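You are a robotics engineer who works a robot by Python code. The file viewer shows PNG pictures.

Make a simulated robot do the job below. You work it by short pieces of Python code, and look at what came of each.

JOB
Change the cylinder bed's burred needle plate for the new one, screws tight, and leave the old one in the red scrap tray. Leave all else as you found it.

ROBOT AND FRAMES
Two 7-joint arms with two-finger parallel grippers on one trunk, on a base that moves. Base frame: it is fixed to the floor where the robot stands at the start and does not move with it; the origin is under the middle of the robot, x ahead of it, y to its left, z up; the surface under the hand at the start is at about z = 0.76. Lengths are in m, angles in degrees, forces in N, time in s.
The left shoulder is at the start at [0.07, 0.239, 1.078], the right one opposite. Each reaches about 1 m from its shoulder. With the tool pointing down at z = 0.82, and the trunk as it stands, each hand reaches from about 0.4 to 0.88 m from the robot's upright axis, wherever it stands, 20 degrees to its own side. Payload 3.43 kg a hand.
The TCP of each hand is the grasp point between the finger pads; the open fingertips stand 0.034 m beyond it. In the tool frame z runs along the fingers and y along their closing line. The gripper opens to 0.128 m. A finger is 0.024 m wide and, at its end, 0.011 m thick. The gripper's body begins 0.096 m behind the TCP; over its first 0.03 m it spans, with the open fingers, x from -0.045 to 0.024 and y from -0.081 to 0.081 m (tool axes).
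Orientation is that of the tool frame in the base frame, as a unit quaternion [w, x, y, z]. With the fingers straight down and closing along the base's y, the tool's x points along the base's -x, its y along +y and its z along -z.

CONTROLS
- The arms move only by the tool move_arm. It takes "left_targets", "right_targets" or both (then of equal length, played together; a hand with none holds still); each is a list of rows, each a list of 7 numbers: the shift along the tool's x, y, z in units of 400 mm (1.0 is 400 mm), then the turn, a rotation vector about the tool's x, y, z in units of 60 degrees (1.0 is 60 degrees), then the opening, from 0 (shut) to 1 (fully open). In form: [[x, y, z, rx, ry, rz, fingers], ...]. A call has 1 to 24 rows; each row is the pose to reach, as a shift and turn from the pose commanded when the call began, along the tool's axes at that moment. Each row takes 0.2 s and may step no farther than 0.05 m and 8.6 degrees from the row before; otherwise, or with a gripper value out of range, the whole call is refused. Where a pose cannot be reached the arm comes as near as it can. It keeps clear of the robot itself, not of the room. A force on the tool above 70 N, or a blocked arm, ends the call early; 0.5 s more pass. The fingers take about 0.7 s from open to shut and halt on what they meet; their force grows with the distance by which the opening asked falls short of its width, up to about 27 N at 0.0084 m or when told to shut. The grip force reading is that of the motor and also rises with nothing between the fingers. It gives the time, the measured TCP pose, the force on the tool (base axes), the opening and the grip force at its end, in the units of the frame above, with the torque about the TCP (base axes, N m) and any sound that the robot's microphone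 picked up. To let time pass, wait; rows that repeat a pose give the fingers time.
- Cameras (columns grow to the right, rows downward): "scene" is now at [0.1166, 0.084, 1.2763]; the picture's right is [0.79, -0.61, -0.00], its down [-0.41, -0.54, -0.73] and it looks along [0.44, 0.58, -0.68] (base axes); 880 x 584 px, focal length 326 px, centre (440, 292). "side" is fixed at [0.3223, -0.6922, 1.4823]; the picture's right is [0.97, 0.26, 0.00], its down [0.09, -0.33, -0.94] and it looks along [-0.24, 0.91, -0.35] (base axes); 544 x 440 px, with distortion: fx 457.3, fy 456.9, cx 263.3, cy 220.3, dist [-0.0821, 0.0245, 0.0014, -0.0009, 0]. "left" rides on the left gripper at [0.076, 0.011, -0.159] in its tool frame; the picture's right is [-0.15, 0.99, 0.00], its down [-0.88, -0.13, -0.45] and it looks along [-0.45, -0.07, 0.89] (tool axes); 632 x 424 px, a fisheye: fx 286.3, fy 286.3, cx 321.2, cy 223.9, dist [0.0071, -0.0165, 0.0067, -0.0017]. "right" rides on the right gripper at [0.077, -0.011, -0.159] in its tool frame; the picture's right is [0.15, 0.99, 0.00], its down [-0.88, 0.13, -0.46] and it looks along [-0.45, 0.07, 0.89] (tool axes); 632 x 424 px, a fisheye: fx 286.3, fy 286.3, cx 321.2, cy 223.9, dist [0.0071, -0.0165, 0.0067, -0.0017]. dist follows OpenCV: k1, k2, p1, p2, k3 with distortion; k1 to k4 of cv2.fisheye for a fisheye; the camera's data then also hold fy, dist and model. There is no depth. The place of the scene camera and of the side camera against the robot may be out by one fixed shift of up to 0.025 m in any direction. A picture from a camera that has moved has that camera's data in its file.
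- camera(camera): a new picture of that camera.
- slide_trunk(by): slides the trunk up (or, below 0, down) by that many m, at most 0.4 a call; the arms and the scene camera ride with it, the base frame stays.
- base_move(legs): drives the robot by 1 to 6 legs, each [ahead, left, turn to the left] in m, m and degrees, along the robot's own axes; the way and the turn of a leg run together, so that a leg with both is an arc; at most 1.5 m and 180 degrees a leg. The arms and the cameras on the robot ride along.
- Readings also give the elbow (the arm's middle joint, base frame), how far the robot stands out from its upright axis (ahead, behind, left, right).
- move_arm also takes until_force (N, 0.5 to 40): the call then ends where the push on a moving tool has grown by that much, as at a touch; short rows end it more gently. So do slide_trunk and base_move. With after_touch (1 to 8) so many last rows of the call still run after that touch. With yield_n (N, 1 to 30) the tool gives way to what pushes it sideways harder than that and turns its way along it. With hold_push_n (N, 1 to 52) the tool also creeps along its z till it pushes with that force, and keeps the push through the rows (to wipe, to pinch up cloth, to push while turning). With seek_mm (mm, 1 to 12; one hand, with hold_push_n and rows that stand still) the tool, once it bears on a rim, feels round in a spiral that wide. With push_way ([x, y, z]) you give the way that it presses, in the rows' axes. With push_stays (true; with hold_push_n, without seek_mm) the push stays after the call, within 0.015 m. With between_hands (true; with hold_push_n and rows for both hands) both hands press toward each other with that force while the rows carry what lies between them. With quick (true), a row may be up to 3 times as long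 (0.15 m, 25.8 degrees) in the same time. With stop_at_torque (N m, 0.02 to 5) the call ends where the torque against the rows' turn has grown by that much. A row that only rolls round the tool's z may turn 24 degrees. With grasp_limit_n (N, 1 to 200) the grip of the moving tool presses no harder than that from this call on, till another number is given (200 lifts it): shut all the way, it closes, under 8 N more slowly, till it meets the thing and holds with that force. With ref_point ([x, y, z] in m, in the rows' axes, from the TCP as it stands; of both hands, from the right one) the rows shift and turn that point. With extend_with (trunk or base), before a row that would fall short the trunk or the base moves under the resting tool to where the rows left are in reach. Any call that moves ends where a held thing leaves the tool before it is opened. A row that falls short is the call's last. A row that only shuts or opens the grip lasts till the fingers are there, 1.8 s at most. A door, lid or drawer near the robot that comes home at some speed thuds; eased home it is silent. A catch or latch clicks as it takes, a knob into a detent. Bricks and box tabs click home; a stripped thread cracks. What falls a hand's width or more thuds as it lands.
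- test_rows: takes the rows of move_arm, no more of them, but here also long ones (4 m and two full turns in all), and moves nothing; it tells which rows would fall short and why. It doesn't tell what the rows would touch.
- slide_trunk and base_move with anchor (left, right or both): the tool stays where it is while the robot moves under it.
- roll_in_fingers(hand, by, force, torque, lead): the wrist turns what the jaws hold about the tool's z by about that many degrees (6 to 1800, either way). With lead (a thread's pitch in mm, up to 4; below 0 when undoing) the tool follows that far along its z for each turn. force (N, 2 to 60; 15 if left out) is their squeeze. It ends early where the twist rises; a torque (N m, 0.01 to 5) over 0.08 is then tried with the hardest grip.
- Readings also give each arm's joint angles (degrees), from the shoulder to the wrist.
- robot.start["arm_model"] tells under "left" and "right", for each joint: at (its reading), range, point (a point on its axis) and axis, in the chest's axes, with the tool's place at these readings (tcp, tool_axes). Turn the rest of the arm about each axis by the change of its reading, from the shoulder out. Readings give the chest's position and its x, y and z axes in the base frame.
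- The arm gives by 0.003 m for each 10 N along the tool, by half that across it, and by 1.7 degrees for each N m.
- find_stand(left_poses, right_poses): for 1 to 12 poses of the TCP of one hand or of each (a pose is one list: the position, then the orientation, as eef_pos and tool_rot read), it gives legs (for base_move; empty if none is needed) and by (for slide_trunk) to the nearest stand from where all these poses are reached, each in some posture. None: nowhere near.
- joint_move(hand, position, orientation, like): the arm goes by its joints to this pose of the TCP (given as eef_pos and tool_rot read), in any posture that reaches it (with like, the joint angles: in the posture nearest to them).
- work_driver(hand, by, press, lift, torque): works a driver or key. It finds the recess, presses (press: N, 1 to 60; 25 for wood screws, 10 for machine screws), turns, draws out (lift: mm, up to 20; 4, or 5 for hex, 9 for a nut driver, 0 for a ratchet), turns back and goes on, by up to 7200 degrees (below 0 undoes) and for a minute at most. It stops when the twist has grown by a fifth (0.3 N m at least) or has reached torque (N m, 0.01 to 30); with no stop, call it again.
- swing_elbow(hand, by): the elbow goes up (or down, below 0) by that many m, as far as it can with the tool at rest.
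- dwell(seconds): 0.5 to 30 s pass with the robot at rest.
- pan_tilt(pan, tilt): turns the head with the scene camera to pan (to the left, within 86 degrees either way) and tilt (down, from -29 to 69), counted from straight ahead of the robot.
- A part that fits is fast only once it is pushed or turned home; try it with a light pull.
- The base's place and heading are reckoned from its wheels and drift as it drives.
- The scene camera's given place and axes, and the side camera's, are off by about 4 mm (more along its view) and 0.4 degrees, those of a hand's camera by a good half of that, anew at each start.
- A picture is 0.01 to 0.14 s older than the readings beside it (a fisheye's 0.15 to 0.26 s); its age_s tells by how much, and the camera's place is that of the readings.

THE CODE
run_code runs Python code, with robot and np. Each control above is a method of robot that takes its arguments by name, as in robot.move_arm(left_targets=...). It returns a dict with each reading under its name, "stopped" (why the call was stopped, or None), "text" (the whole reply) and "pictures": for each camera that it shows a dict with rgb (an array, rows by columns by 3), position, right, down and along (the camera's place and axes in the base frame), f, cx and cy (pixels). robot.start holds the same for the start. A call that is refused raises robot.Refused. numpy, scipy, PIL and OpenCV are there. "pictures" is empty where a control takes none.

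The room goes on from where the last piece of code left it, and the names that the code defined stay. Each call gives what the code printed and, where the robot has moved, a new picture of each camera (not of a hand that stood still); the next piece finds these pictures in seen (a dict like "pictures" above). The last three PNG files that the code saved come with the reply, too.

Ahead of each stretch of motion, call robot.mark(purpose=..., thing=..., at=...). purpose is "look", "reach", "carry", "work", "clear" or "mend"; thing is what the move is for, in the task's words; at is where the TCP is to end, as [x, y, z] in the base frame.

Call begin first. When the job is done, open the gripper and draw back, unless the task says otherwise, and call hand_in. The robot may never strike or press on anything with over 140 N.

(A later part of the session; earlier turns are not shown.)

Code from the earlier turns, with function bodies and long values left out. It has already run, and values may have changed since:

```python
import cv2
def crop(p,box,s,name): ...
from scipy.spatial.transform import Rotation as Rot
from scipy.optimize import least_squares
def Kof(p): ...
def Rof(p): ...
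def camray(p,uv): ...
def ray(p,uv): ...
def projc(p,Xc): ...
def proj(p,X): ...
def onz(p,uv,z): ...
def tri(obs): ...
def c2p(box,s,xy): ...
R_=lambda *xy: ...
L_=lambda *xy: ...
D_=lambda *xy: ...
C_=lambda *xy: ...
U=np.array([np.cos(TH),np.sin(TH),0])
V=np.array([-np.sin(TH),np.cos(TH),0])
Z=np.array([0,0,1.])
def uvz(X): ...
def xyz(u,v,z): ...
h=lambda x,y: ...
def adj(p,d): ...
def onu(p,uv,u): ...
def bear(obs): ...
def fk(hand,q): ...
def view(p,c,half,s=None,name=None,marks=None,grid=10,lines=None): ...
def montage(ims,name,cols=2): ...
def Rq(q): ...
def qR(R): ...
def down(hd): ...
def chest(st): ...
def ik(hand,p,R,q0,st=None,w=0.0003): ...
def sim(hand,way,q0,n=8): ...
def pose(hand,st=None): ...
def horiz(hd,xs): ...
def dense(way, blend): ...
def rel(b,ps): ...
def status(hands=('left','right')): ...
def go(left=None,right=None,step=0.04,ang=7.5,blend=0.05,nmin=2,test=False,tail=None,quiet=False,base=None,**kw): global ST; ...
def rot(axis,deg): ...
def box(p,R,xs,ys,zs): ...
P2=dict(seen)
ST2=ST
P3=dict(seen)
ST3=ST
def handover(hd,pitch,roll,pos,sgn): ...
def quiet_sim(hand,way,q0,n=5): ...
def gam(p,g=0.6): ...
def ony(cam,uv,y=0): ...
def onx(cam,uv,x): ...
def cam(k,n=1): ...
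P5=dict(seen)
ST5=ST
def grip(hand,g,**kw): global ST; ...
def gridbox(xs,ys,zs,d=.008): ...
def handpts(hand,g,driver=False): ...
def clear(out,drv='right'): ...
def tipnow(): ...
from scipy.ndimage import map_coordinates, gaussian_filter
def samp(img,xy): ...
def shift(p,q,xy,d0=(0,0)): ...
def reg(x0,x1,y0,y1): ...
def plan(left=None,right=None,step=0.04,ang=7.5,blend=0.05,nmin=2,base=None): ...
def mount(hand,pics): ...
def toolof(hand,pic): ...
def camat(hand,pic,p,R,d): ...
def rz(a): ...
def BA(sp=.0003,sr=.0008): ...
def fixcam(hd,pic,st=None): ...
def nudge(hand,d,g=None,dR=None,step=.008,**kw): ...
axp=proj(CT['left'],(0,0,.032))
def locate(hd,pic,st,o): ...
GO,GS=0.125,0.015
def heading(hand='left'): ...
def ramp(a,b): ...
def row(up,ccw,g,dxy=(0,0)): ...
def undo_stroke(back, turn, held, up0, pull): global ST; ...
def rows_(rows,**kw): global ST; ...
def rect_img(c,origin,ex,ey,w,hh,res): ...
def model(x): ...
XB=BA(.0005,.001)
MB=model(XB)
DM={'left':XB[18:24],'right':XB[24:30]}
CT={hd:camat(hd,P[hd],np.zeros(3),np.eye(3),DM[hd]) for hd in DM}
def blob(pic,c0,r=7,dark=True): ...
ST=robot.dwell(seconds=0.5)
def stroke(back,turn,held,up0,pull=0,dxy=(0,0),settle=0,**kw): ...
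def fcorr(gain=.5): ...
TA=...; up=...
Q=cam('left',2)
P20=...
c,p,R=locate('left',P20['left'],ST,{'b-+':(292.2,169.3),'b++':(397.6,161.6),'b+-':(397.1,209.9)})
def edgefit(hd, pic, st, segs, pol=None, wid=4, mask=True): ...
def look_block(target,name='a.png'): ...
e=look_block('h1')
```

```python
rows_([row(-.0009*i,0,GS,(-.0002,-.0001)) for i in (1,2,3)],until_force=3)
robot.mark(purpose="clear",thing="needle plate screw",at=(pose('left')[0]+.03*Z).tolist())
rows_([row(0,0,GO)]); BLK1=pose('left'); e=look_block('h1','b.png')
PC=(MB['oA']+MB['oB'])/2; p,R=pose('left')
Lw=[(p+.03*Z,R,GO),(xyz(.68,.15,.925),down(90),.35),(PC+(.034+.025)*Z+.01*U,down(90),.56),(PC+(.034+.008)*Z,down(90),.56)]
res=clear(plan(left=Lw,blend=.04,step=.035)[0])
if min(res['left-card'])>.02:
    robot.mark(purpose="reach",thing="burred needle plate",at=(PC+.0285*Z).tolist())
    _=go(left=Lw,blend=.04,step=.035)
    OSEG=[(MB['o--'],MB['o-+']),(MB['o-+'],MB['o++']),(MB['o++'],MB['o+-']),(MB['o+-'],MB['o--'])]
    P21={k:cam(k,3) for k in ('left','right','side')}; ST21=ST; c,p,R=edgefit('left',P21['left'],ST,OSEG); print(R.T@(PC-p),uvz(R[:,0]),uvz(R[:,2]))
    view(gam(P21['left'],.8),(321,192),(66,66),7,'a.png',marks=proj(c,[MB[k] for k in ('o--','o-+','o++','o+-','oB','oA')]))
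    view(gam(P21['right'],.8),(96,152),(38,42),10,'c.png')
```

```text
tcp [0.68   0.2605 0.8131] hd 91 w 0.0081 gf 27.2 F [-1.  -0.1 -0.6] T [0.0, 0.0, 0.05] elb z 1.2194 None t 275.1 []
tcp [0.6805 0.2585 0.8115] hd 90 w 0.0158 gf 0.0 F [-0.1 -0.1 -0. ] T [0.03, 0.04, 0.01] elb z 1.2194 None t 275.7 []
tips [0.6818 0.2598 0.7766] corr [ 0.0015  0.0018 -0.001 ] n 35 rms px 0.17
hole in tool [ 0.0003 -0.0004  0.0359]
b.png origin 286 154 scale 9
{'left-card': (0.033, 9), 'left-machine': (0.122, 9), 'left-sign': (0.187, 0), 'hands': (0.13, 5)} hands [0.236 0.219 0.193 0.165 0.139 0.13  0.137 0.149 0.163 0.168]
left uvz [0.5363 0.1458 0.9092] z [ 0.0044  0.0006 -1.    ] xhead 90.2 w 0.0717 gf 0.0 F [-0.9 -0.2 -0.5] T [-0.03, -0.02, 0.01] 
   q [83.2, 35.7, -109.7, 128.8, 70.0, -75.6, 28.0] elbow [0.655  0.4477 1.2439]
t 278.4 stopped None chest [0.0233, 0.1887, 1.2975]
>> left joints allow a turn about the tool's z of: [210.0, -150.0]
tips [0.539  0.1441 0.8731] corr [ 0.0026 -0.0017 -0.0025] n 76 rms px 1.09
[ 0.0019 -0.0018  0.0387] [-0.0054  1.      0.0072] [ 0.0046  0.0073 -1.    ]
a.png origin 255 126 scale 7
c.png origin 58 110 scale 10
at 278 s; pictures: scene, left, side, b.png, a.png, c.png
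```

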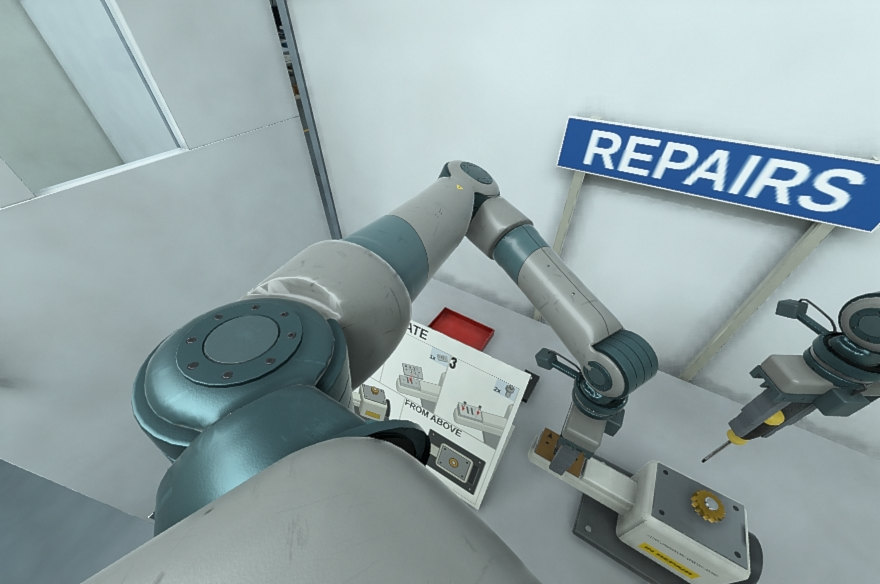

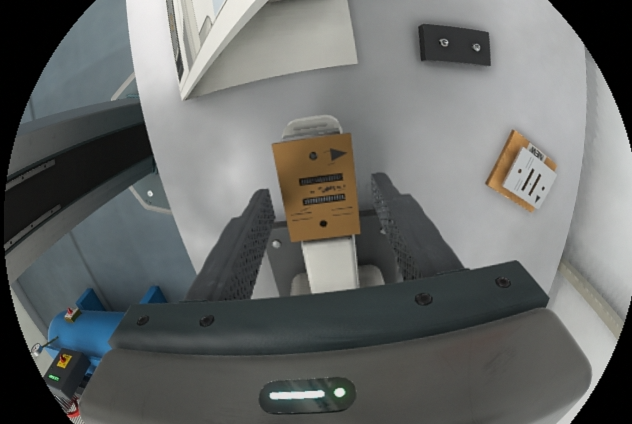

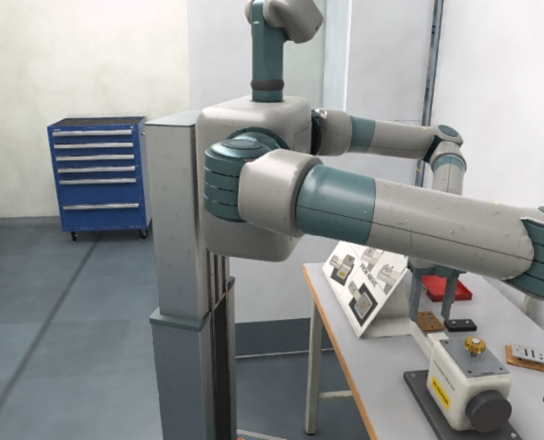

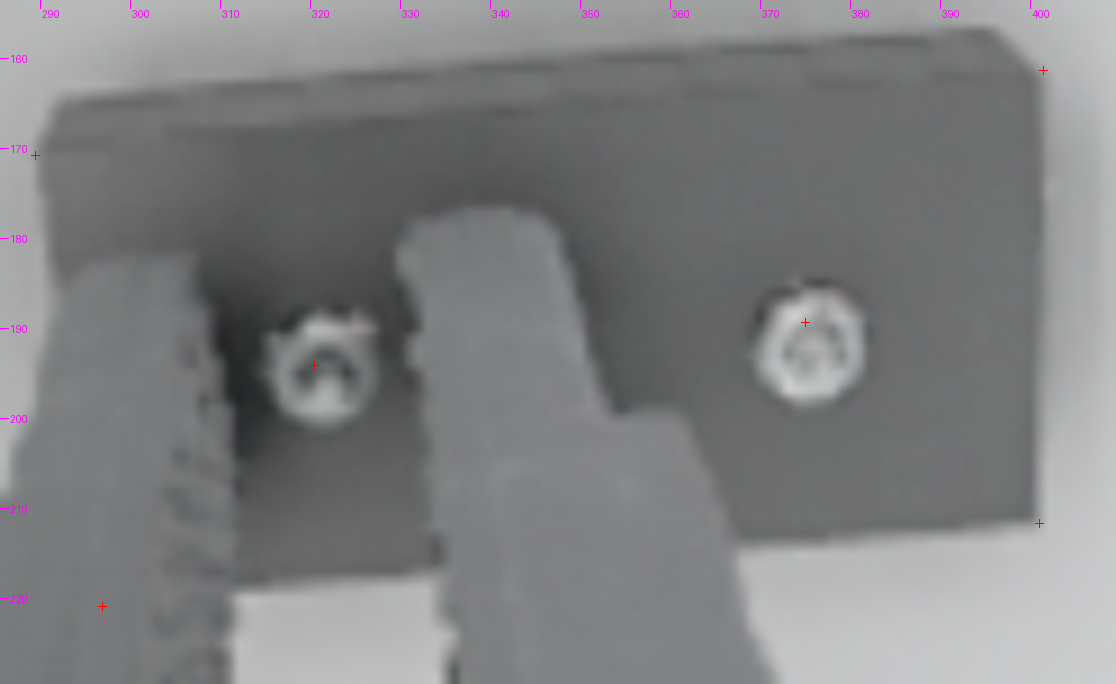

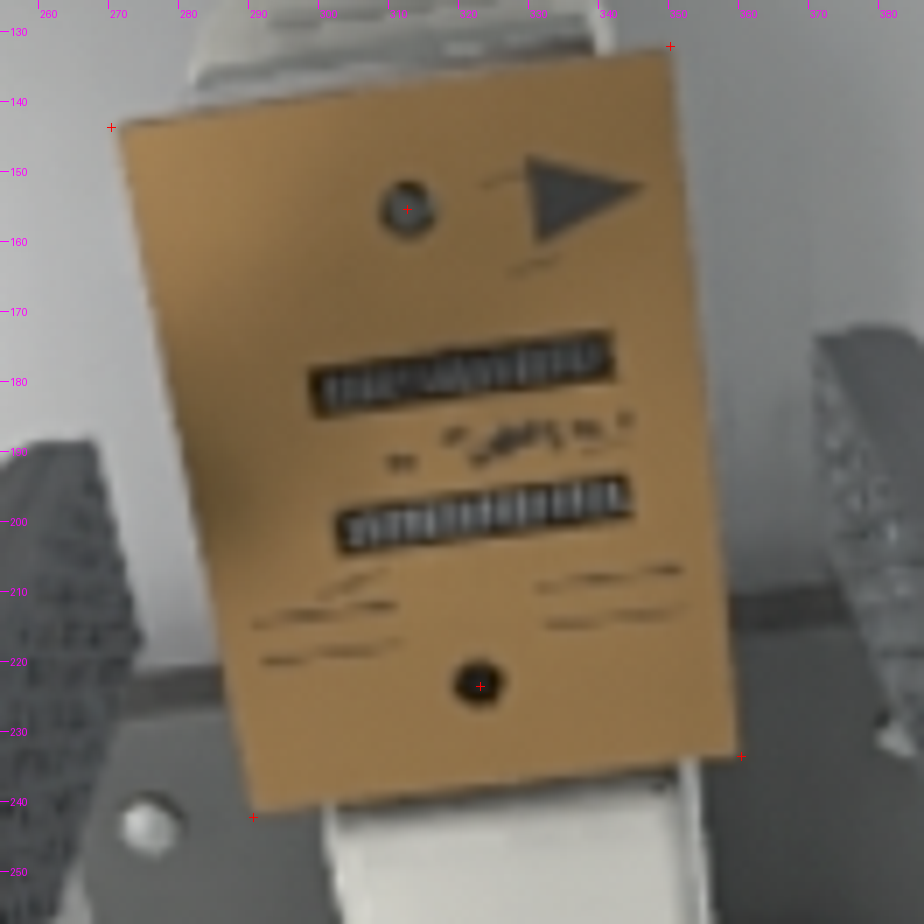

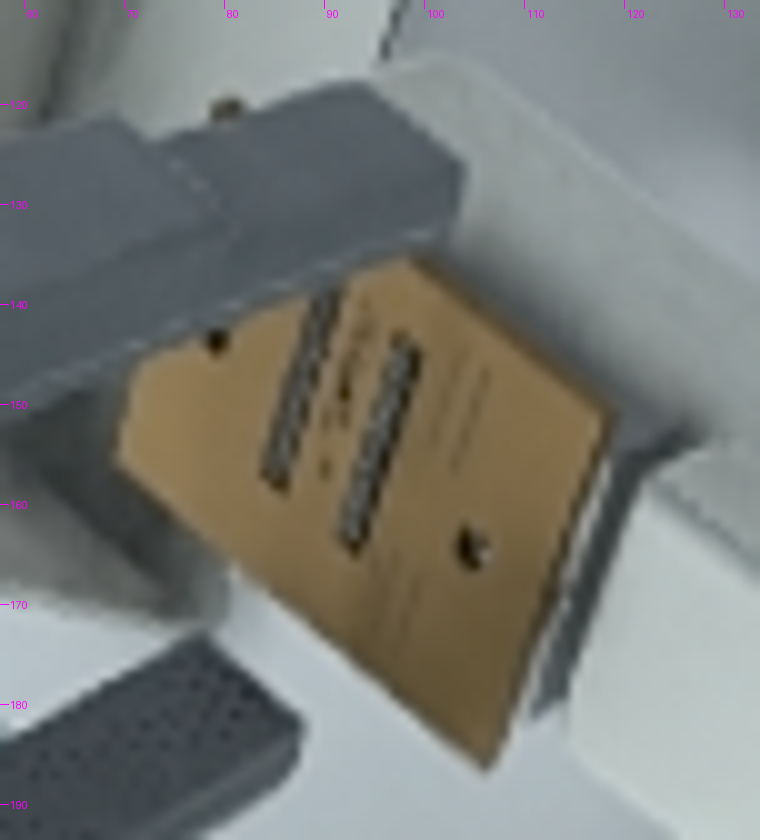

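```python
o21={'o-+':(271.3,143.6),'o++':(350.3,133.0),'o+-':(360.1,233.1),'o--':(290.9,241.9),'oA':(312.8,155.5),'oB':(323.0,223.2)}
c,p,R=locate('left',P21['left'],ST,o21); e=R.T@(PC-p); print(e,(proj(c,[MB[k] for k in o21])-np.array(list(o21.values()))).round(1).tolist())
dz=e[2]-.0285
rows_([row(-dz*t,0,g,(e[0]*.7,e[1]*.8)) for t,g in ((.3,.56),(.75,.52),(1,.5),(1,.5))])
if np.linalg.norm(ST['left_force'])<5:
    rows_([row(0,0,0.0)]); OLDG=pose('left'); P22={'left':cam('left',3)}; ST22=ST
    view(gam(P22['left'],.8),(321,192),(66,66),7,'a.png',marks=axp)
```

```text
tips [0.5391 0.1447 0.8749] corr [ 0.0027 -0.0009 -0.0007] rms 1.03
[ 0.0013 -0.0018  0.0405] [[-0.4, 0.5], [-0.1, -0.3], [0.1, -0.0], [0.2, -0.3], [0.1, 0.2], [0.3, -0.1]]
tcp [0.5374 0.1463 0.8967] hd 90 w 0.0637 gf 0.0 F [ 0.4  0.3 -0.3] T [-0.02, -0.02, 0.02] elb z 1.234 None t 279.3 []
tcp [0.5379 0.1465 0.8964] hd 90 w 0.0559 gf 27.2 F [ 0.1 -0.   0.2] T [0.02, 0.01, 0.0] elb z 1.2337 None t 280.3 []
a.png origin 255 126 scale 7
at 280 s; pictures: scene, left, side, a.png
```

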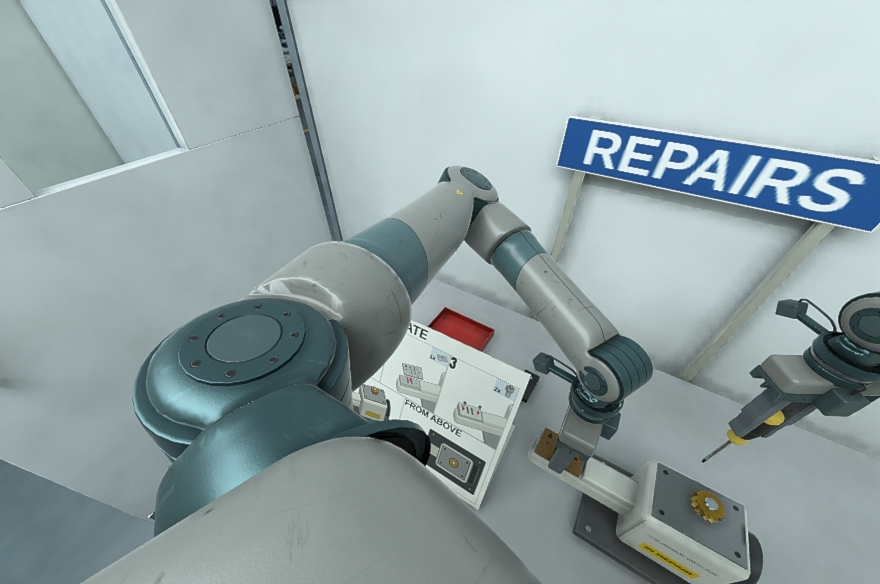

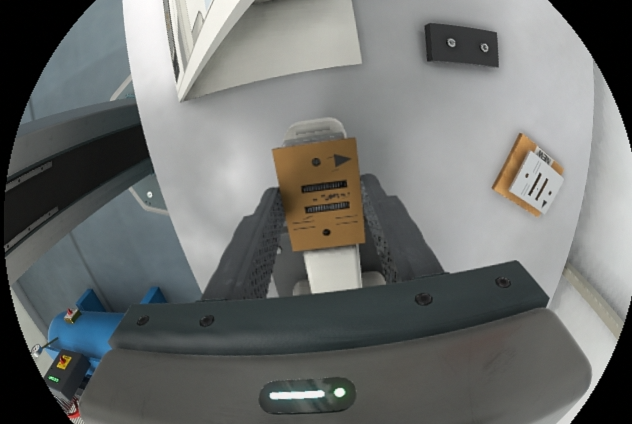

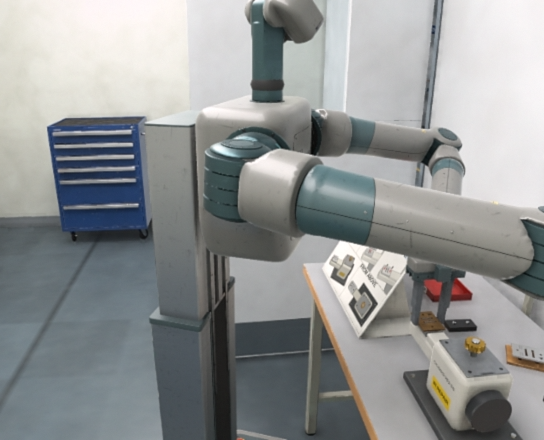

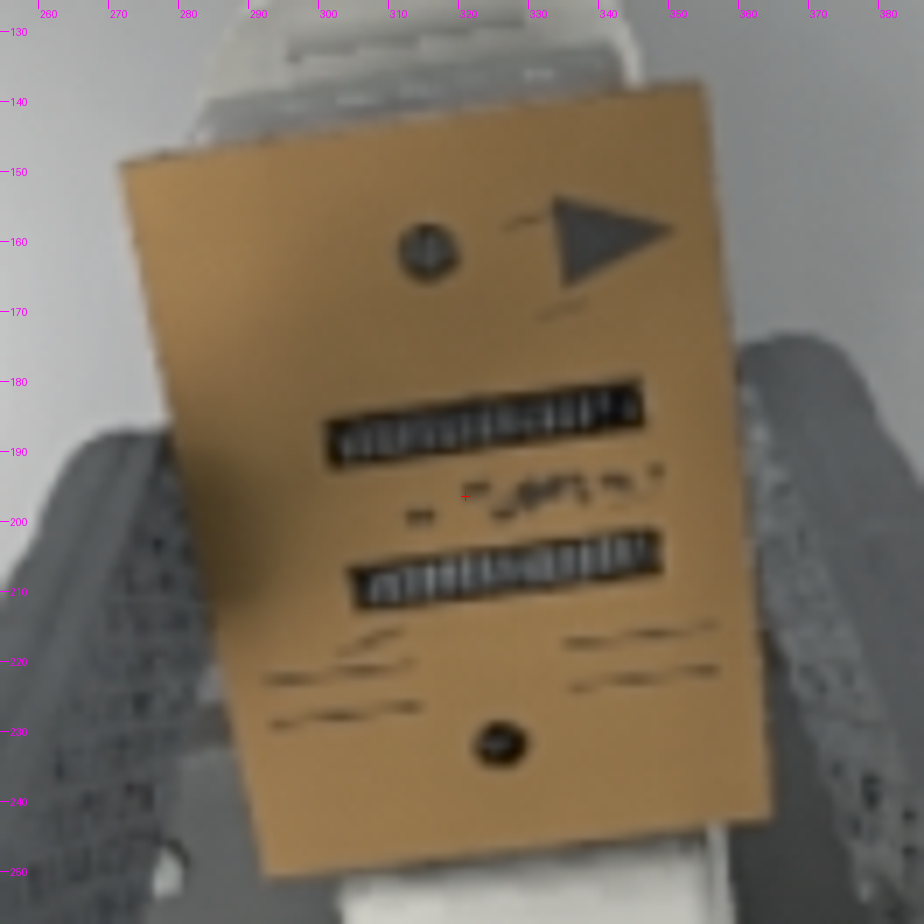

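```python
c2,c3=fixcam('left',P2['left'],ST2)[0],fixcam('left',P3['left'],ST3)[0]; c5=fixcam('right',P5['right'],ST5)[0]
TR=[]
for a_,b_,d_ in [((200,42),(155,30),(426,62)),((83,93),(30,103),(433,14)),((133,243),(96,282),(371,22)),((243,219),(218,264),(370,76))]:
    X,e=tri([(c2,a_),(c3,b_),(c5,d_)]); TR.append(X); print(uvz(X),e)
TC=np.mean(TR,0); TC[2]=.762; print(uvz(TC))
robot.mark(purpose="carry",thing="burred needle plate",at=(TC+.035*Z).tolist())
rows_([row(z_,0,0) for z_ in (.002,.005,.009)],until_force=8)
if not ST['stopped'] and ST['left_width']>.05:
    p,R=pose('left')
    Lw=[(p+xyz(.02,0,.02),R,0),(xyz(.71,.16,.925),down(90),0),(TC+.12*Z,down(90),0),(TC+(.034+.012)*Z,down(90),0)]
    res=clear(plan(left=Lw,blend=.06,step=.04)[0])
    if min(res['left-card'])>.025: _=go(left=Lw,blend=.06,step=.04)
    Q=cam('right',3); view(gam(Q,.8),(96,152),(38,42),10,'a.png'); Q=cam('scene',3); view(gam(Q,.8),(562,452),(40,36),11,'b.png')
```

```text
[0.8187 0.565  0.7858] [array([-0.3,  0. ]), array([-0.2, -0.5]), array([-0.2,  0.1])]
[0.689  0.5674 0.7826] [array([-0.6, -0. ]), array([-1.2, -1.1]), array([-0.9,  0.2])]
[0.686  0.3999 0.7803] [array([0.6, 1.5]), array([-0.6, -1.7]), array([ 0.1, -0. ])]
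[0.8153 0.3979 0.7819] [array([0.3, 1.9]), array([-0.5, -2.4]), array([0.1, 0.1])]
[0.7523 0.4825 0.762 ]
tcp [0.5364 0.1465 0.906 ] hd 90 w 0.0559 gf 26.6 F [ 0.6  0.1 -1.7] T [0.02, 0.03, -0.02] elb z 1.238 None t 281.5 []
{'left-card': (0.041, 0), 'left-machine': (0.123, 0), 'left-sign': (0.132, 10), 'hands': (0.135, 3)} hands [0.162 0.147 0.139 0.135 0.148 0.172 0.207 0.243 0.28  0.316 0.353 0.39  0.427 0.45  0.451 0.452]
left uvz [0.7511 0.4832 0.8113] z [ 0.0066  0.0045 -1.    ] xhead 90.2 w 0.0559 gf 27.3 F [-0.5  0.1 -1.4] T [0.02, 0.01, 0.0] 
   q [78.2, 68.8, -114.2, 93.1, 81.8, -54.9, -40.8] elbow [0.5405 0.6656 1.2448]
t 285.3 stopped None chest [0.0243, 0.1901, 1.2966]
>> left joints allow a turn about the tool's z of: [130.0, -210.0]
a.png origin 58 110 scale 10
b.png origin 522 416 scale 11
at 285 s; pictures: scene, left, side, a.png, b.png
```

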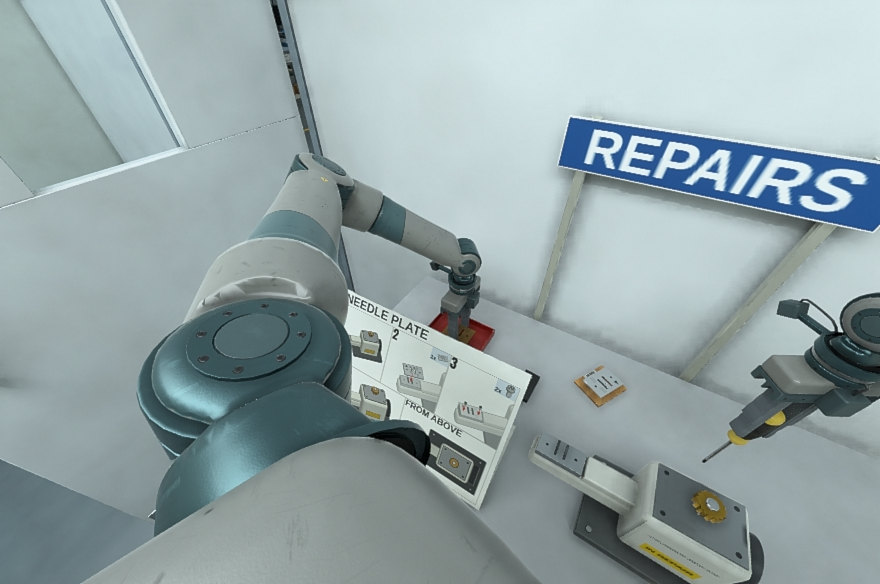

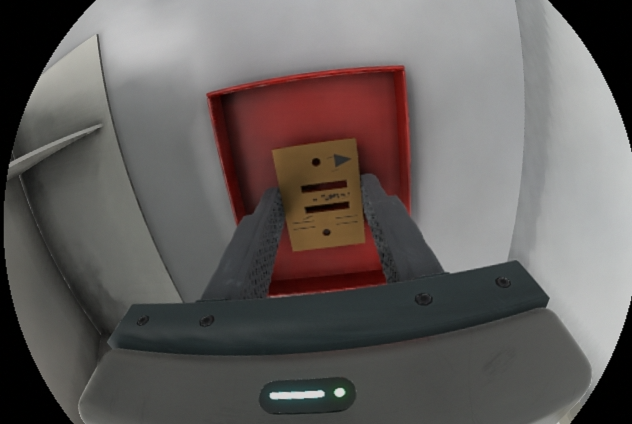

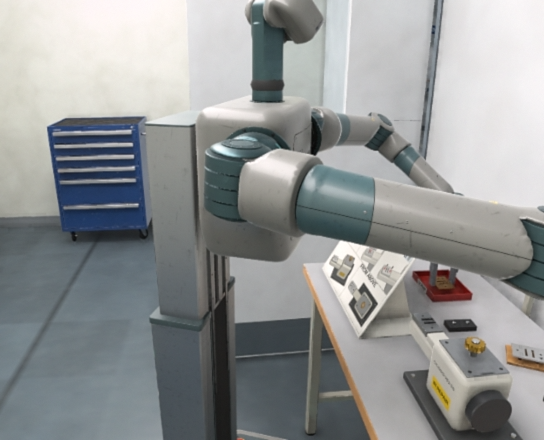

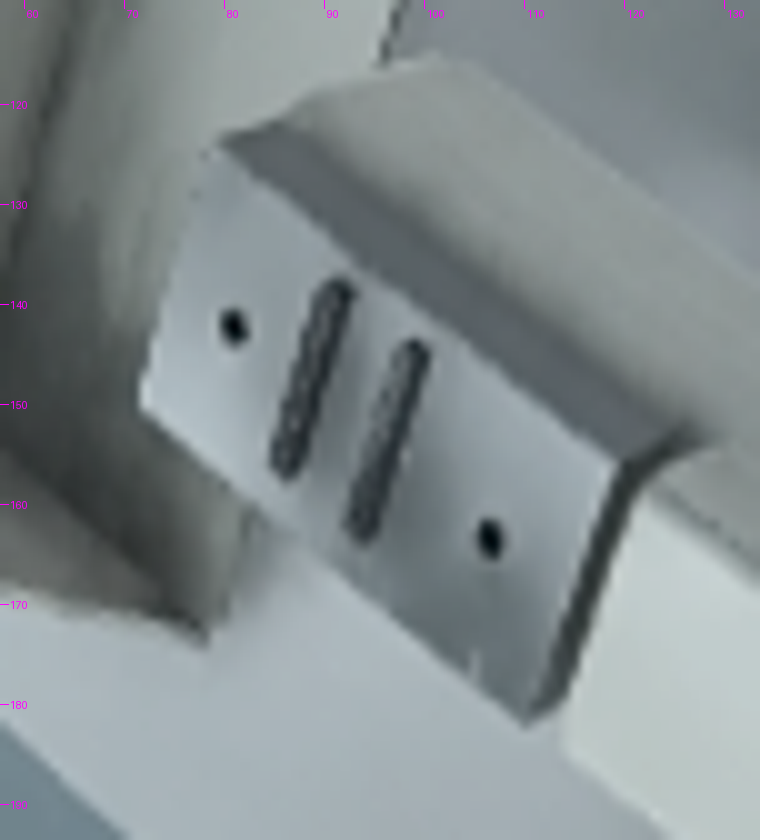

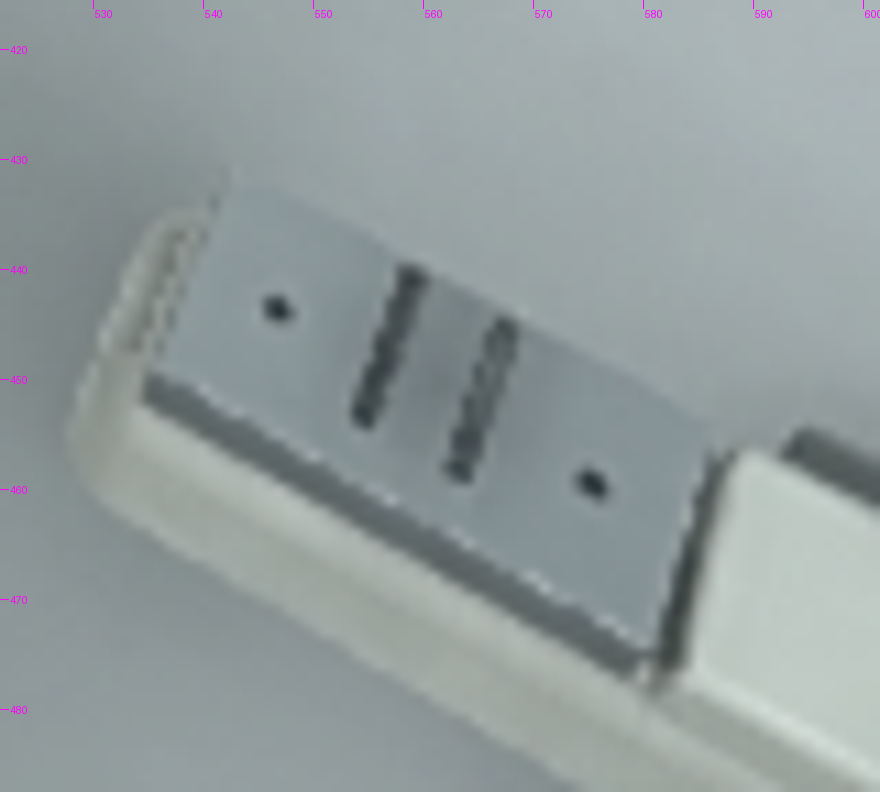

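```python
rows_([row(-z_,0,0) for z_ in (.003,.006,.009,.011,.012,.013,.014,.015)],until_force=2.5)
robot.mark(purpose="clear",thing="burred needle plate",at=(TC+.09*Z).tolist())
rows_([row(0,0,.56)])
Q=cam('left'); view(Q,(321,192),(110,110),4,'b.png')
NC=(MB['nA']+MB['nB'])/2; NH=90+np.degrees(XB[7]); p,R=pose('left')
Lw=[(p+.07*Z,R,.56),(NC+(.034+.06)*Z+.02*V,down(NH+5),.56),(NC+(.034+.010)*Z,down(NH),.56)]
out=go(left=Lw,blend=.04,test=True); res=clear(out)
if min(res['left-card'])>.025 and min(res['hands'])>.04 and min(res['left-sign'])>.025:
    robot.mark(purpose="reach",thing="new needle plate",at=(NC+.0285*Z).tolist())
    _=go(left=Lw,blend=.04)
    P23={k:cam(k,3) for k in ('left','side')}; ST23=ST; c=fixcam('left',P23['left'],ST)[0]
    view(P23['left'],(321,192),(70,70),7,'a.png',marks=proj(c,[MB[k] for k in ('n--','n-+','n++','n+-','nB','nA')]))
    view(P23['side'],(520,345),(24,28),14,'c.png')
```

```text
tcp [0.7522 0.482  0.7982] hd 90 w 0.0559 gf 26.9 F [-0.1  1.1 -1.3] T [0.0, 0.05, 0.0] elb z 1.2412 stopped in row 7 (left hand): the force on the tool changed by as much as was asked; the commanded pose now lies on the row's line, as far along as the tool got t 287.2 ["stopped in row 7 (left hand): the force on the tool changed by as much as was asked; the commanded pose now lies on the row's line, as far along as the tool got"]
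tcp [0.7517 0.4821 0.7982] hd 90 w 0.0717 gf 0.0 F [ 0.   0.  -0.2] T [-0.02, 0.0, -0.03] elb z 1.2385 None t 287.8 []
b.png origin 211 82 scale 4
20 rows; every row is in reach
{'left-card': (0.136, 2), 'left-machine': (0.162, 19), 'left-sign': (0.046, 10), 'hands': (0.073, 19)} hands [0.45  0.446 0.424 0.401 0.379 0.358 0.338 0.318 0.295 0.27  0.246 0.222 0.199 0.177 0.156 0.135 0.112 0.089 0.076 0.073]
left uvz [0.804  0.0995 0.8276] z [ 0.0008  0.0063 -1.    ] xhead -29.6 w 0.0718 gf 0.0 F [0.5 0.4 1. ] T [-0.02, 0.0, 0.05] 
   q [79.4, 25.2, -109.3, 70.8, 88.0, -64.5, -140.7] elbow [0.6579 0.3705 1.2128]
t 292.4 stopped None chest [0.0247, 0.1893, 1.2988]
>> left joints allow a turn about the tool's z of: [30.0, -310.0]
a.png origin 251 122 scale 7
c.png origin 496 317 scale 14
at 292 s; pictures: scene, left, side, b.png, a.png, c.png
```

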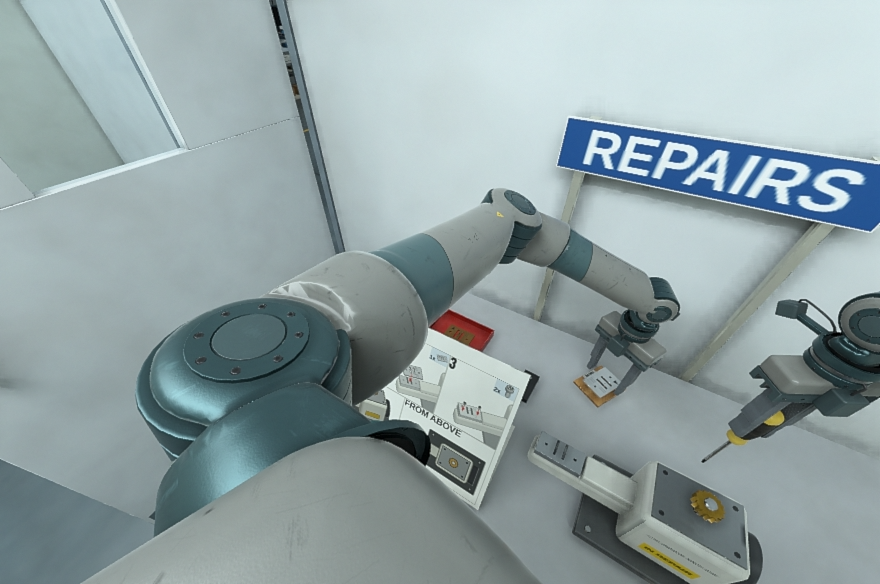

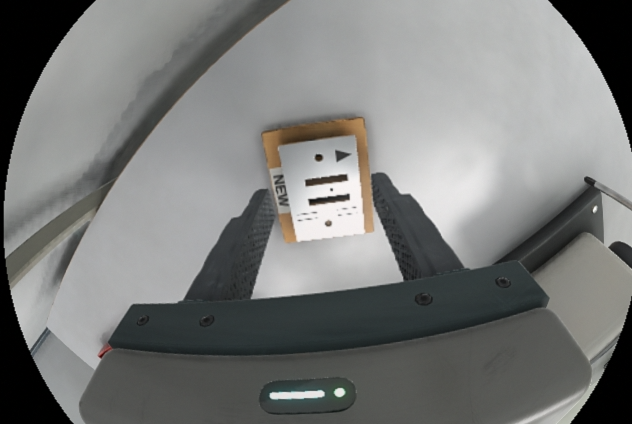

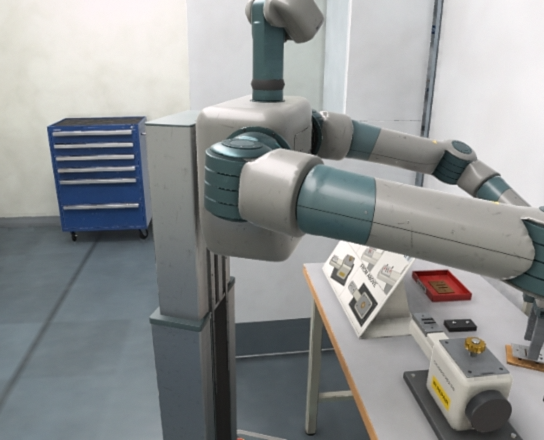

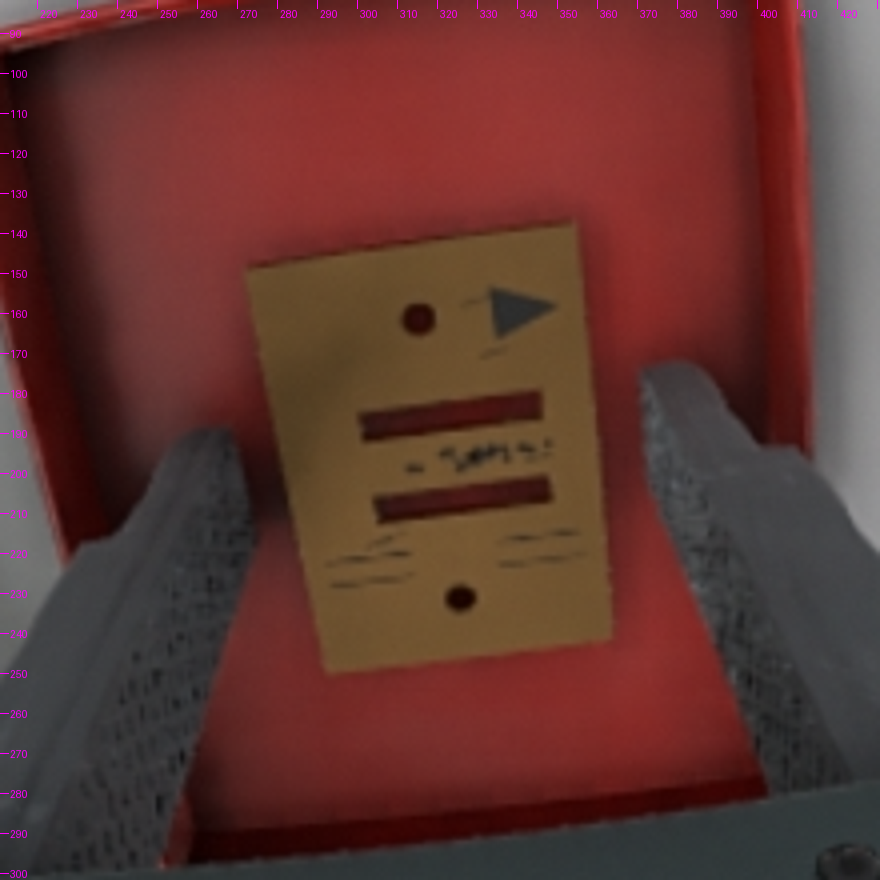

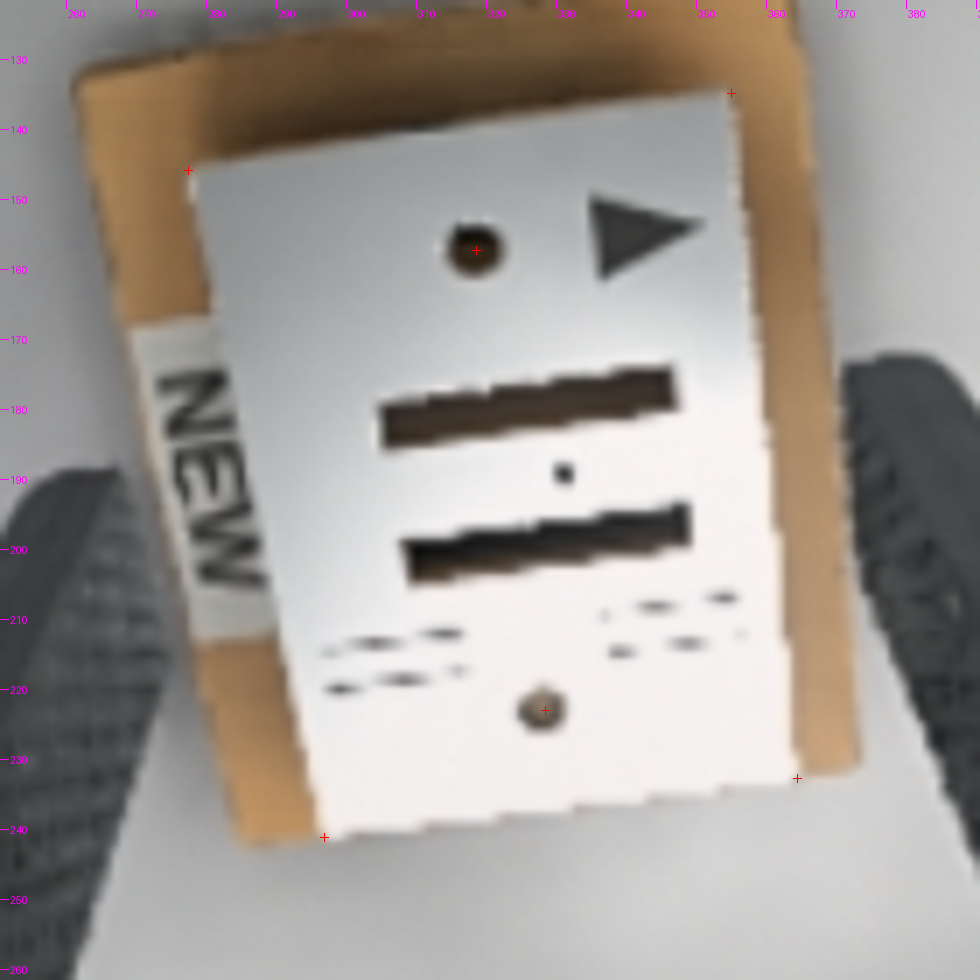

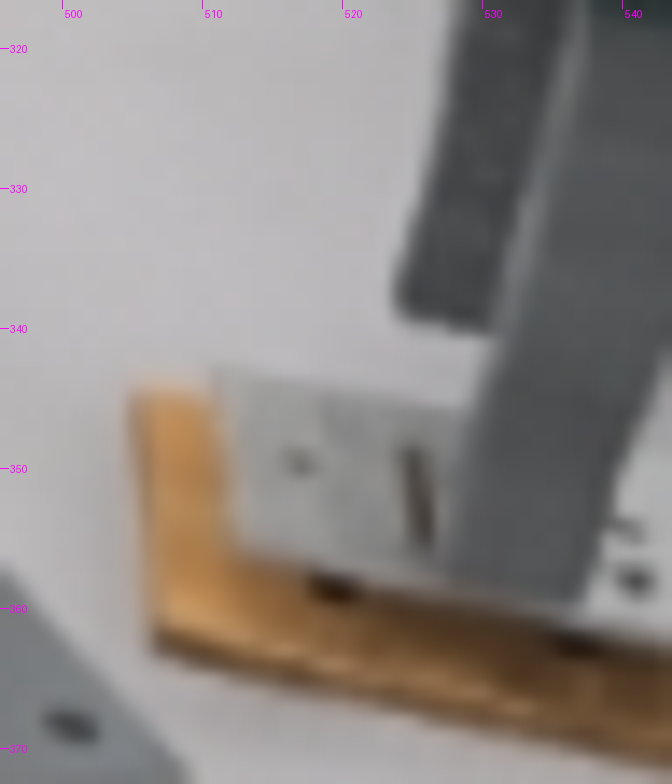

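```python
o23={'n-+':(277.3,145.6),'n++':(355.3,134.8),'n+-':(364.6,232.7),'n--':(296.4,241.3),'nA':(318.4,157.2),'nB':(327.9,222.9)}
c,p,R=locate('left',P23['left'],ST,o23); e=R.T@(NC-p); print(e)
dz=e[2]-.0285
rows_([row(-dz*t,0,g,(e[0]*.8,e[1]*.85)) for t,g in ((.3,.56),(.75,.53),(1,.5),(1,.5))])
if np.linalg.norm(ST['left_force'])<5:
    rows_([row(0,0,0.0)]); NEWG=pose('left'); P24={'left':cam('left',3)}; ST24=ST
    montage([view(P22['left'],(321,192),(60,66),6,marks=axp),view(P24['left'],(321,192),(60,66),6,marks=axp)],'a.png')
```

```text
tips [0.8035 0.1001 0.7934] corr [-0.0003  0.     -0.0005] rms 0.57
[-0.0012  0.0018  0.0444]
tcp [0.8009 0.0983 0.812 ] hd 330 w 0.0639 gf 0.0 F [0.  0.3 0. ] T [0.01, 0.02, 0.0] elb z 1.2033 None t 293.5 []
tcp [0.8015 0.0981 0.812 ] hd 330 w 0.0559 gf 26.9 F [ 0.1 -0.3  1. ] T [0.02, 0.01, -0.01] elb z 1.2057 None t 294.4 []
at 294 s; pictures: scene, left, side, a.png
```

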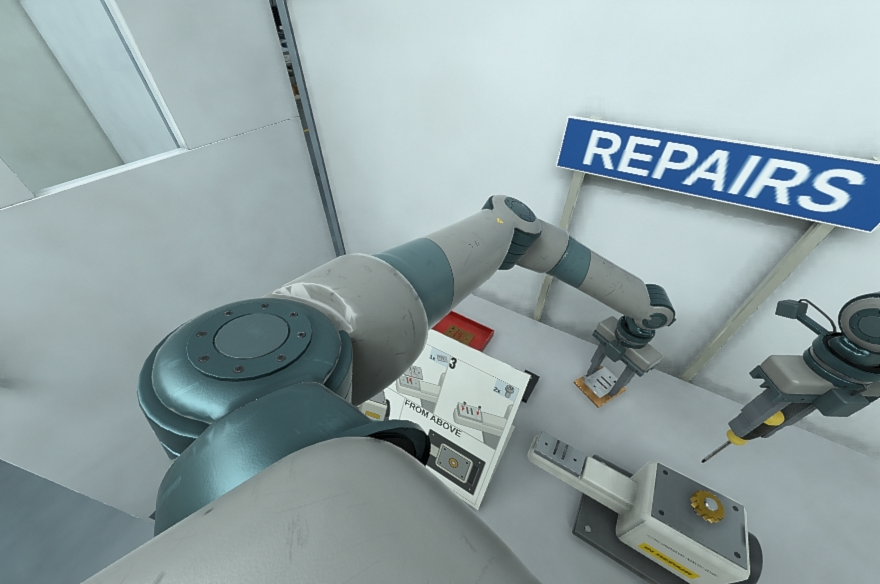

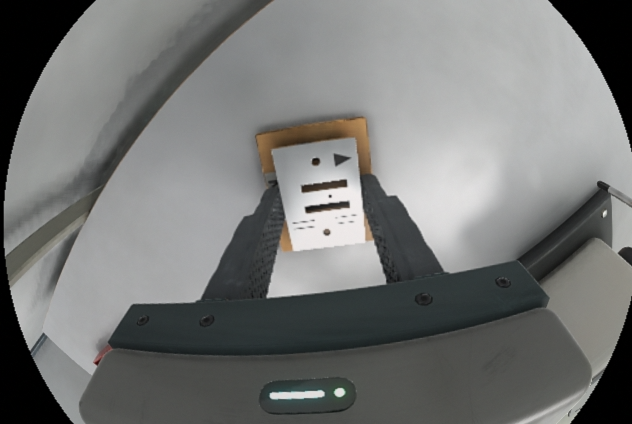

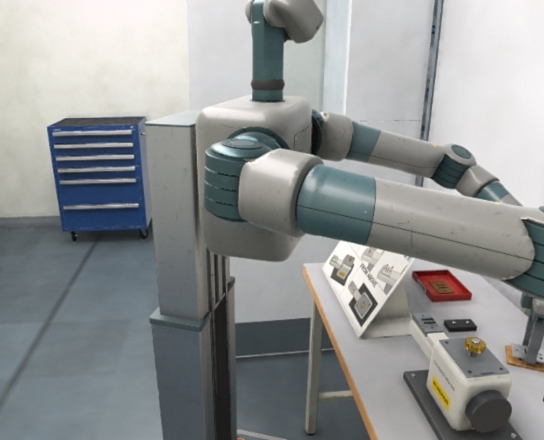

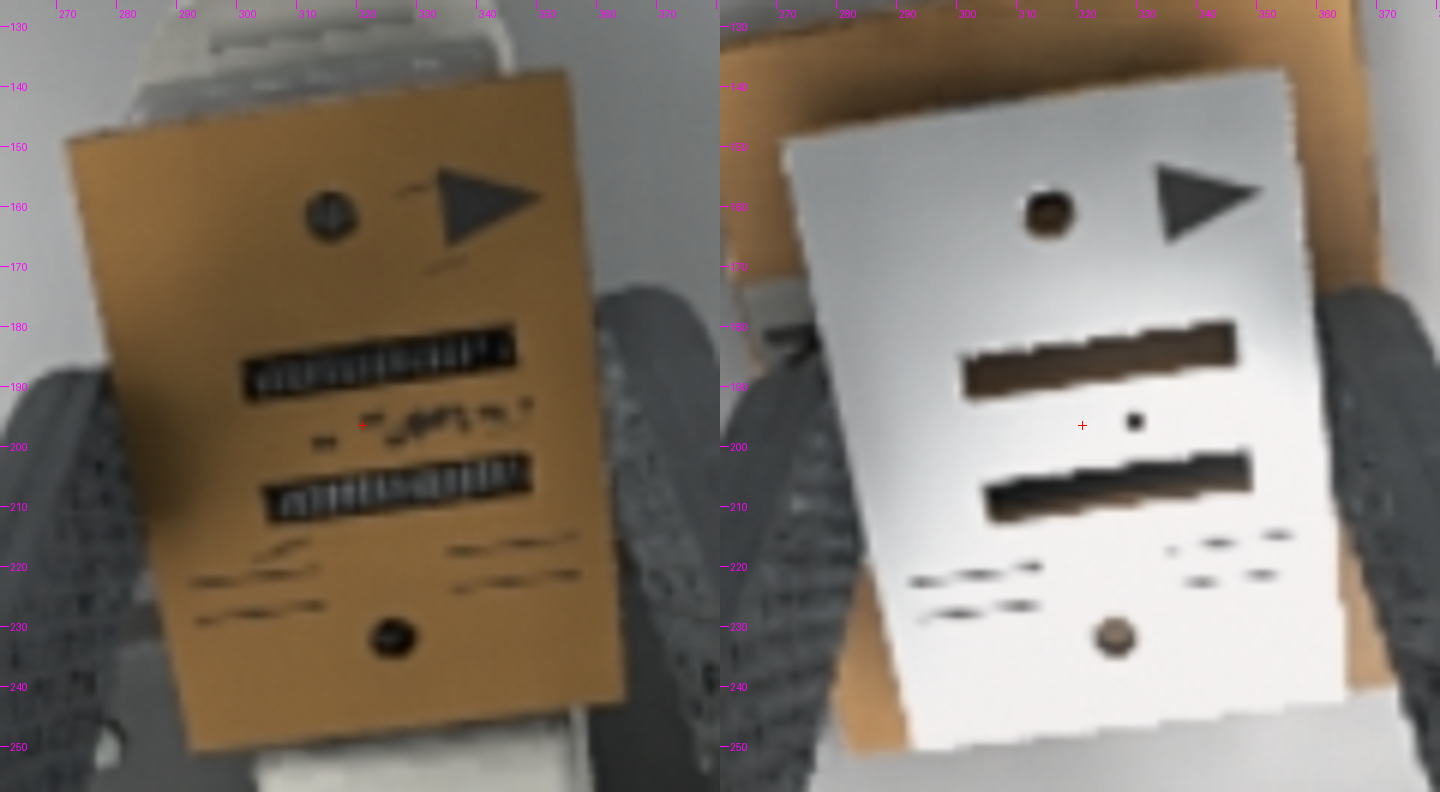

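```python
p,R=pose('left'); seat=PC+.0285*Z
Lw=[(p+.03*Z,R,0),(xyz(.70,.14,.93),down(55),0),(seat+.028*Z+.02*U,down(90),0),(seat+.008*Z,down(90),0)]
out=go(left=Lw,blend=.03,step=.035,test=True); res=clear(out)
if min(res['left-card'])>.025 and min(res['hands'])>.04 and min(res['left-sign'])>.025:
    robot.mark(purpose="carry",thing="new needle plate",at=seat.tolist())
    _=go(left=Lw,blend=.03,step=.035)
    P25={k:cam(k,3) for k in ('left','right','scene')}; ST25=ST
    montage([view(P22['left'],(321,200),(60,88),5),view(P25['left'],(321,200),(60,88),5)],'a.png')
    view(gam(P25['right'],.8),(96,152),(38,42),10,'b.png')
```

```text
19 rows; every row is in reach
{'left-card': (0.028, 18), 'left-machine': (0.12, 15), 'left-sign': (0.104, 0), 'hands': (0.07, 1)} hands [0.072 0.07  0.073 0.076 0.079 0.083 0.086 0.091 0.096 0.102 0.109 0.113 0.114 0.116 0.122 0.133 0.148 0.163 0.169]
left uvz [0.5367 0.1477 0.904 ] z [ 0.0023 -0.0033 -1.    ] xhead 89.9 w 0.0559 gf 27.5 F [ 0.  -0.2 -1.8] T [0.02, -0.02, -0.04] 
   q [81.9, 36.3, -109.0, 129.0, 69.0, -75.9, 27.4] elbow [0.6511 0.4523 1.2334]
t 298.8 stopped None chest [0.0251, 0.1883, 1.2952]
>> left joints allow a turn about the tool's z of: [210.0, -150.0]
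b.png origin 58 110 scale 10
at 299 s; pictures: scene, left, side, a.png, b.png
```

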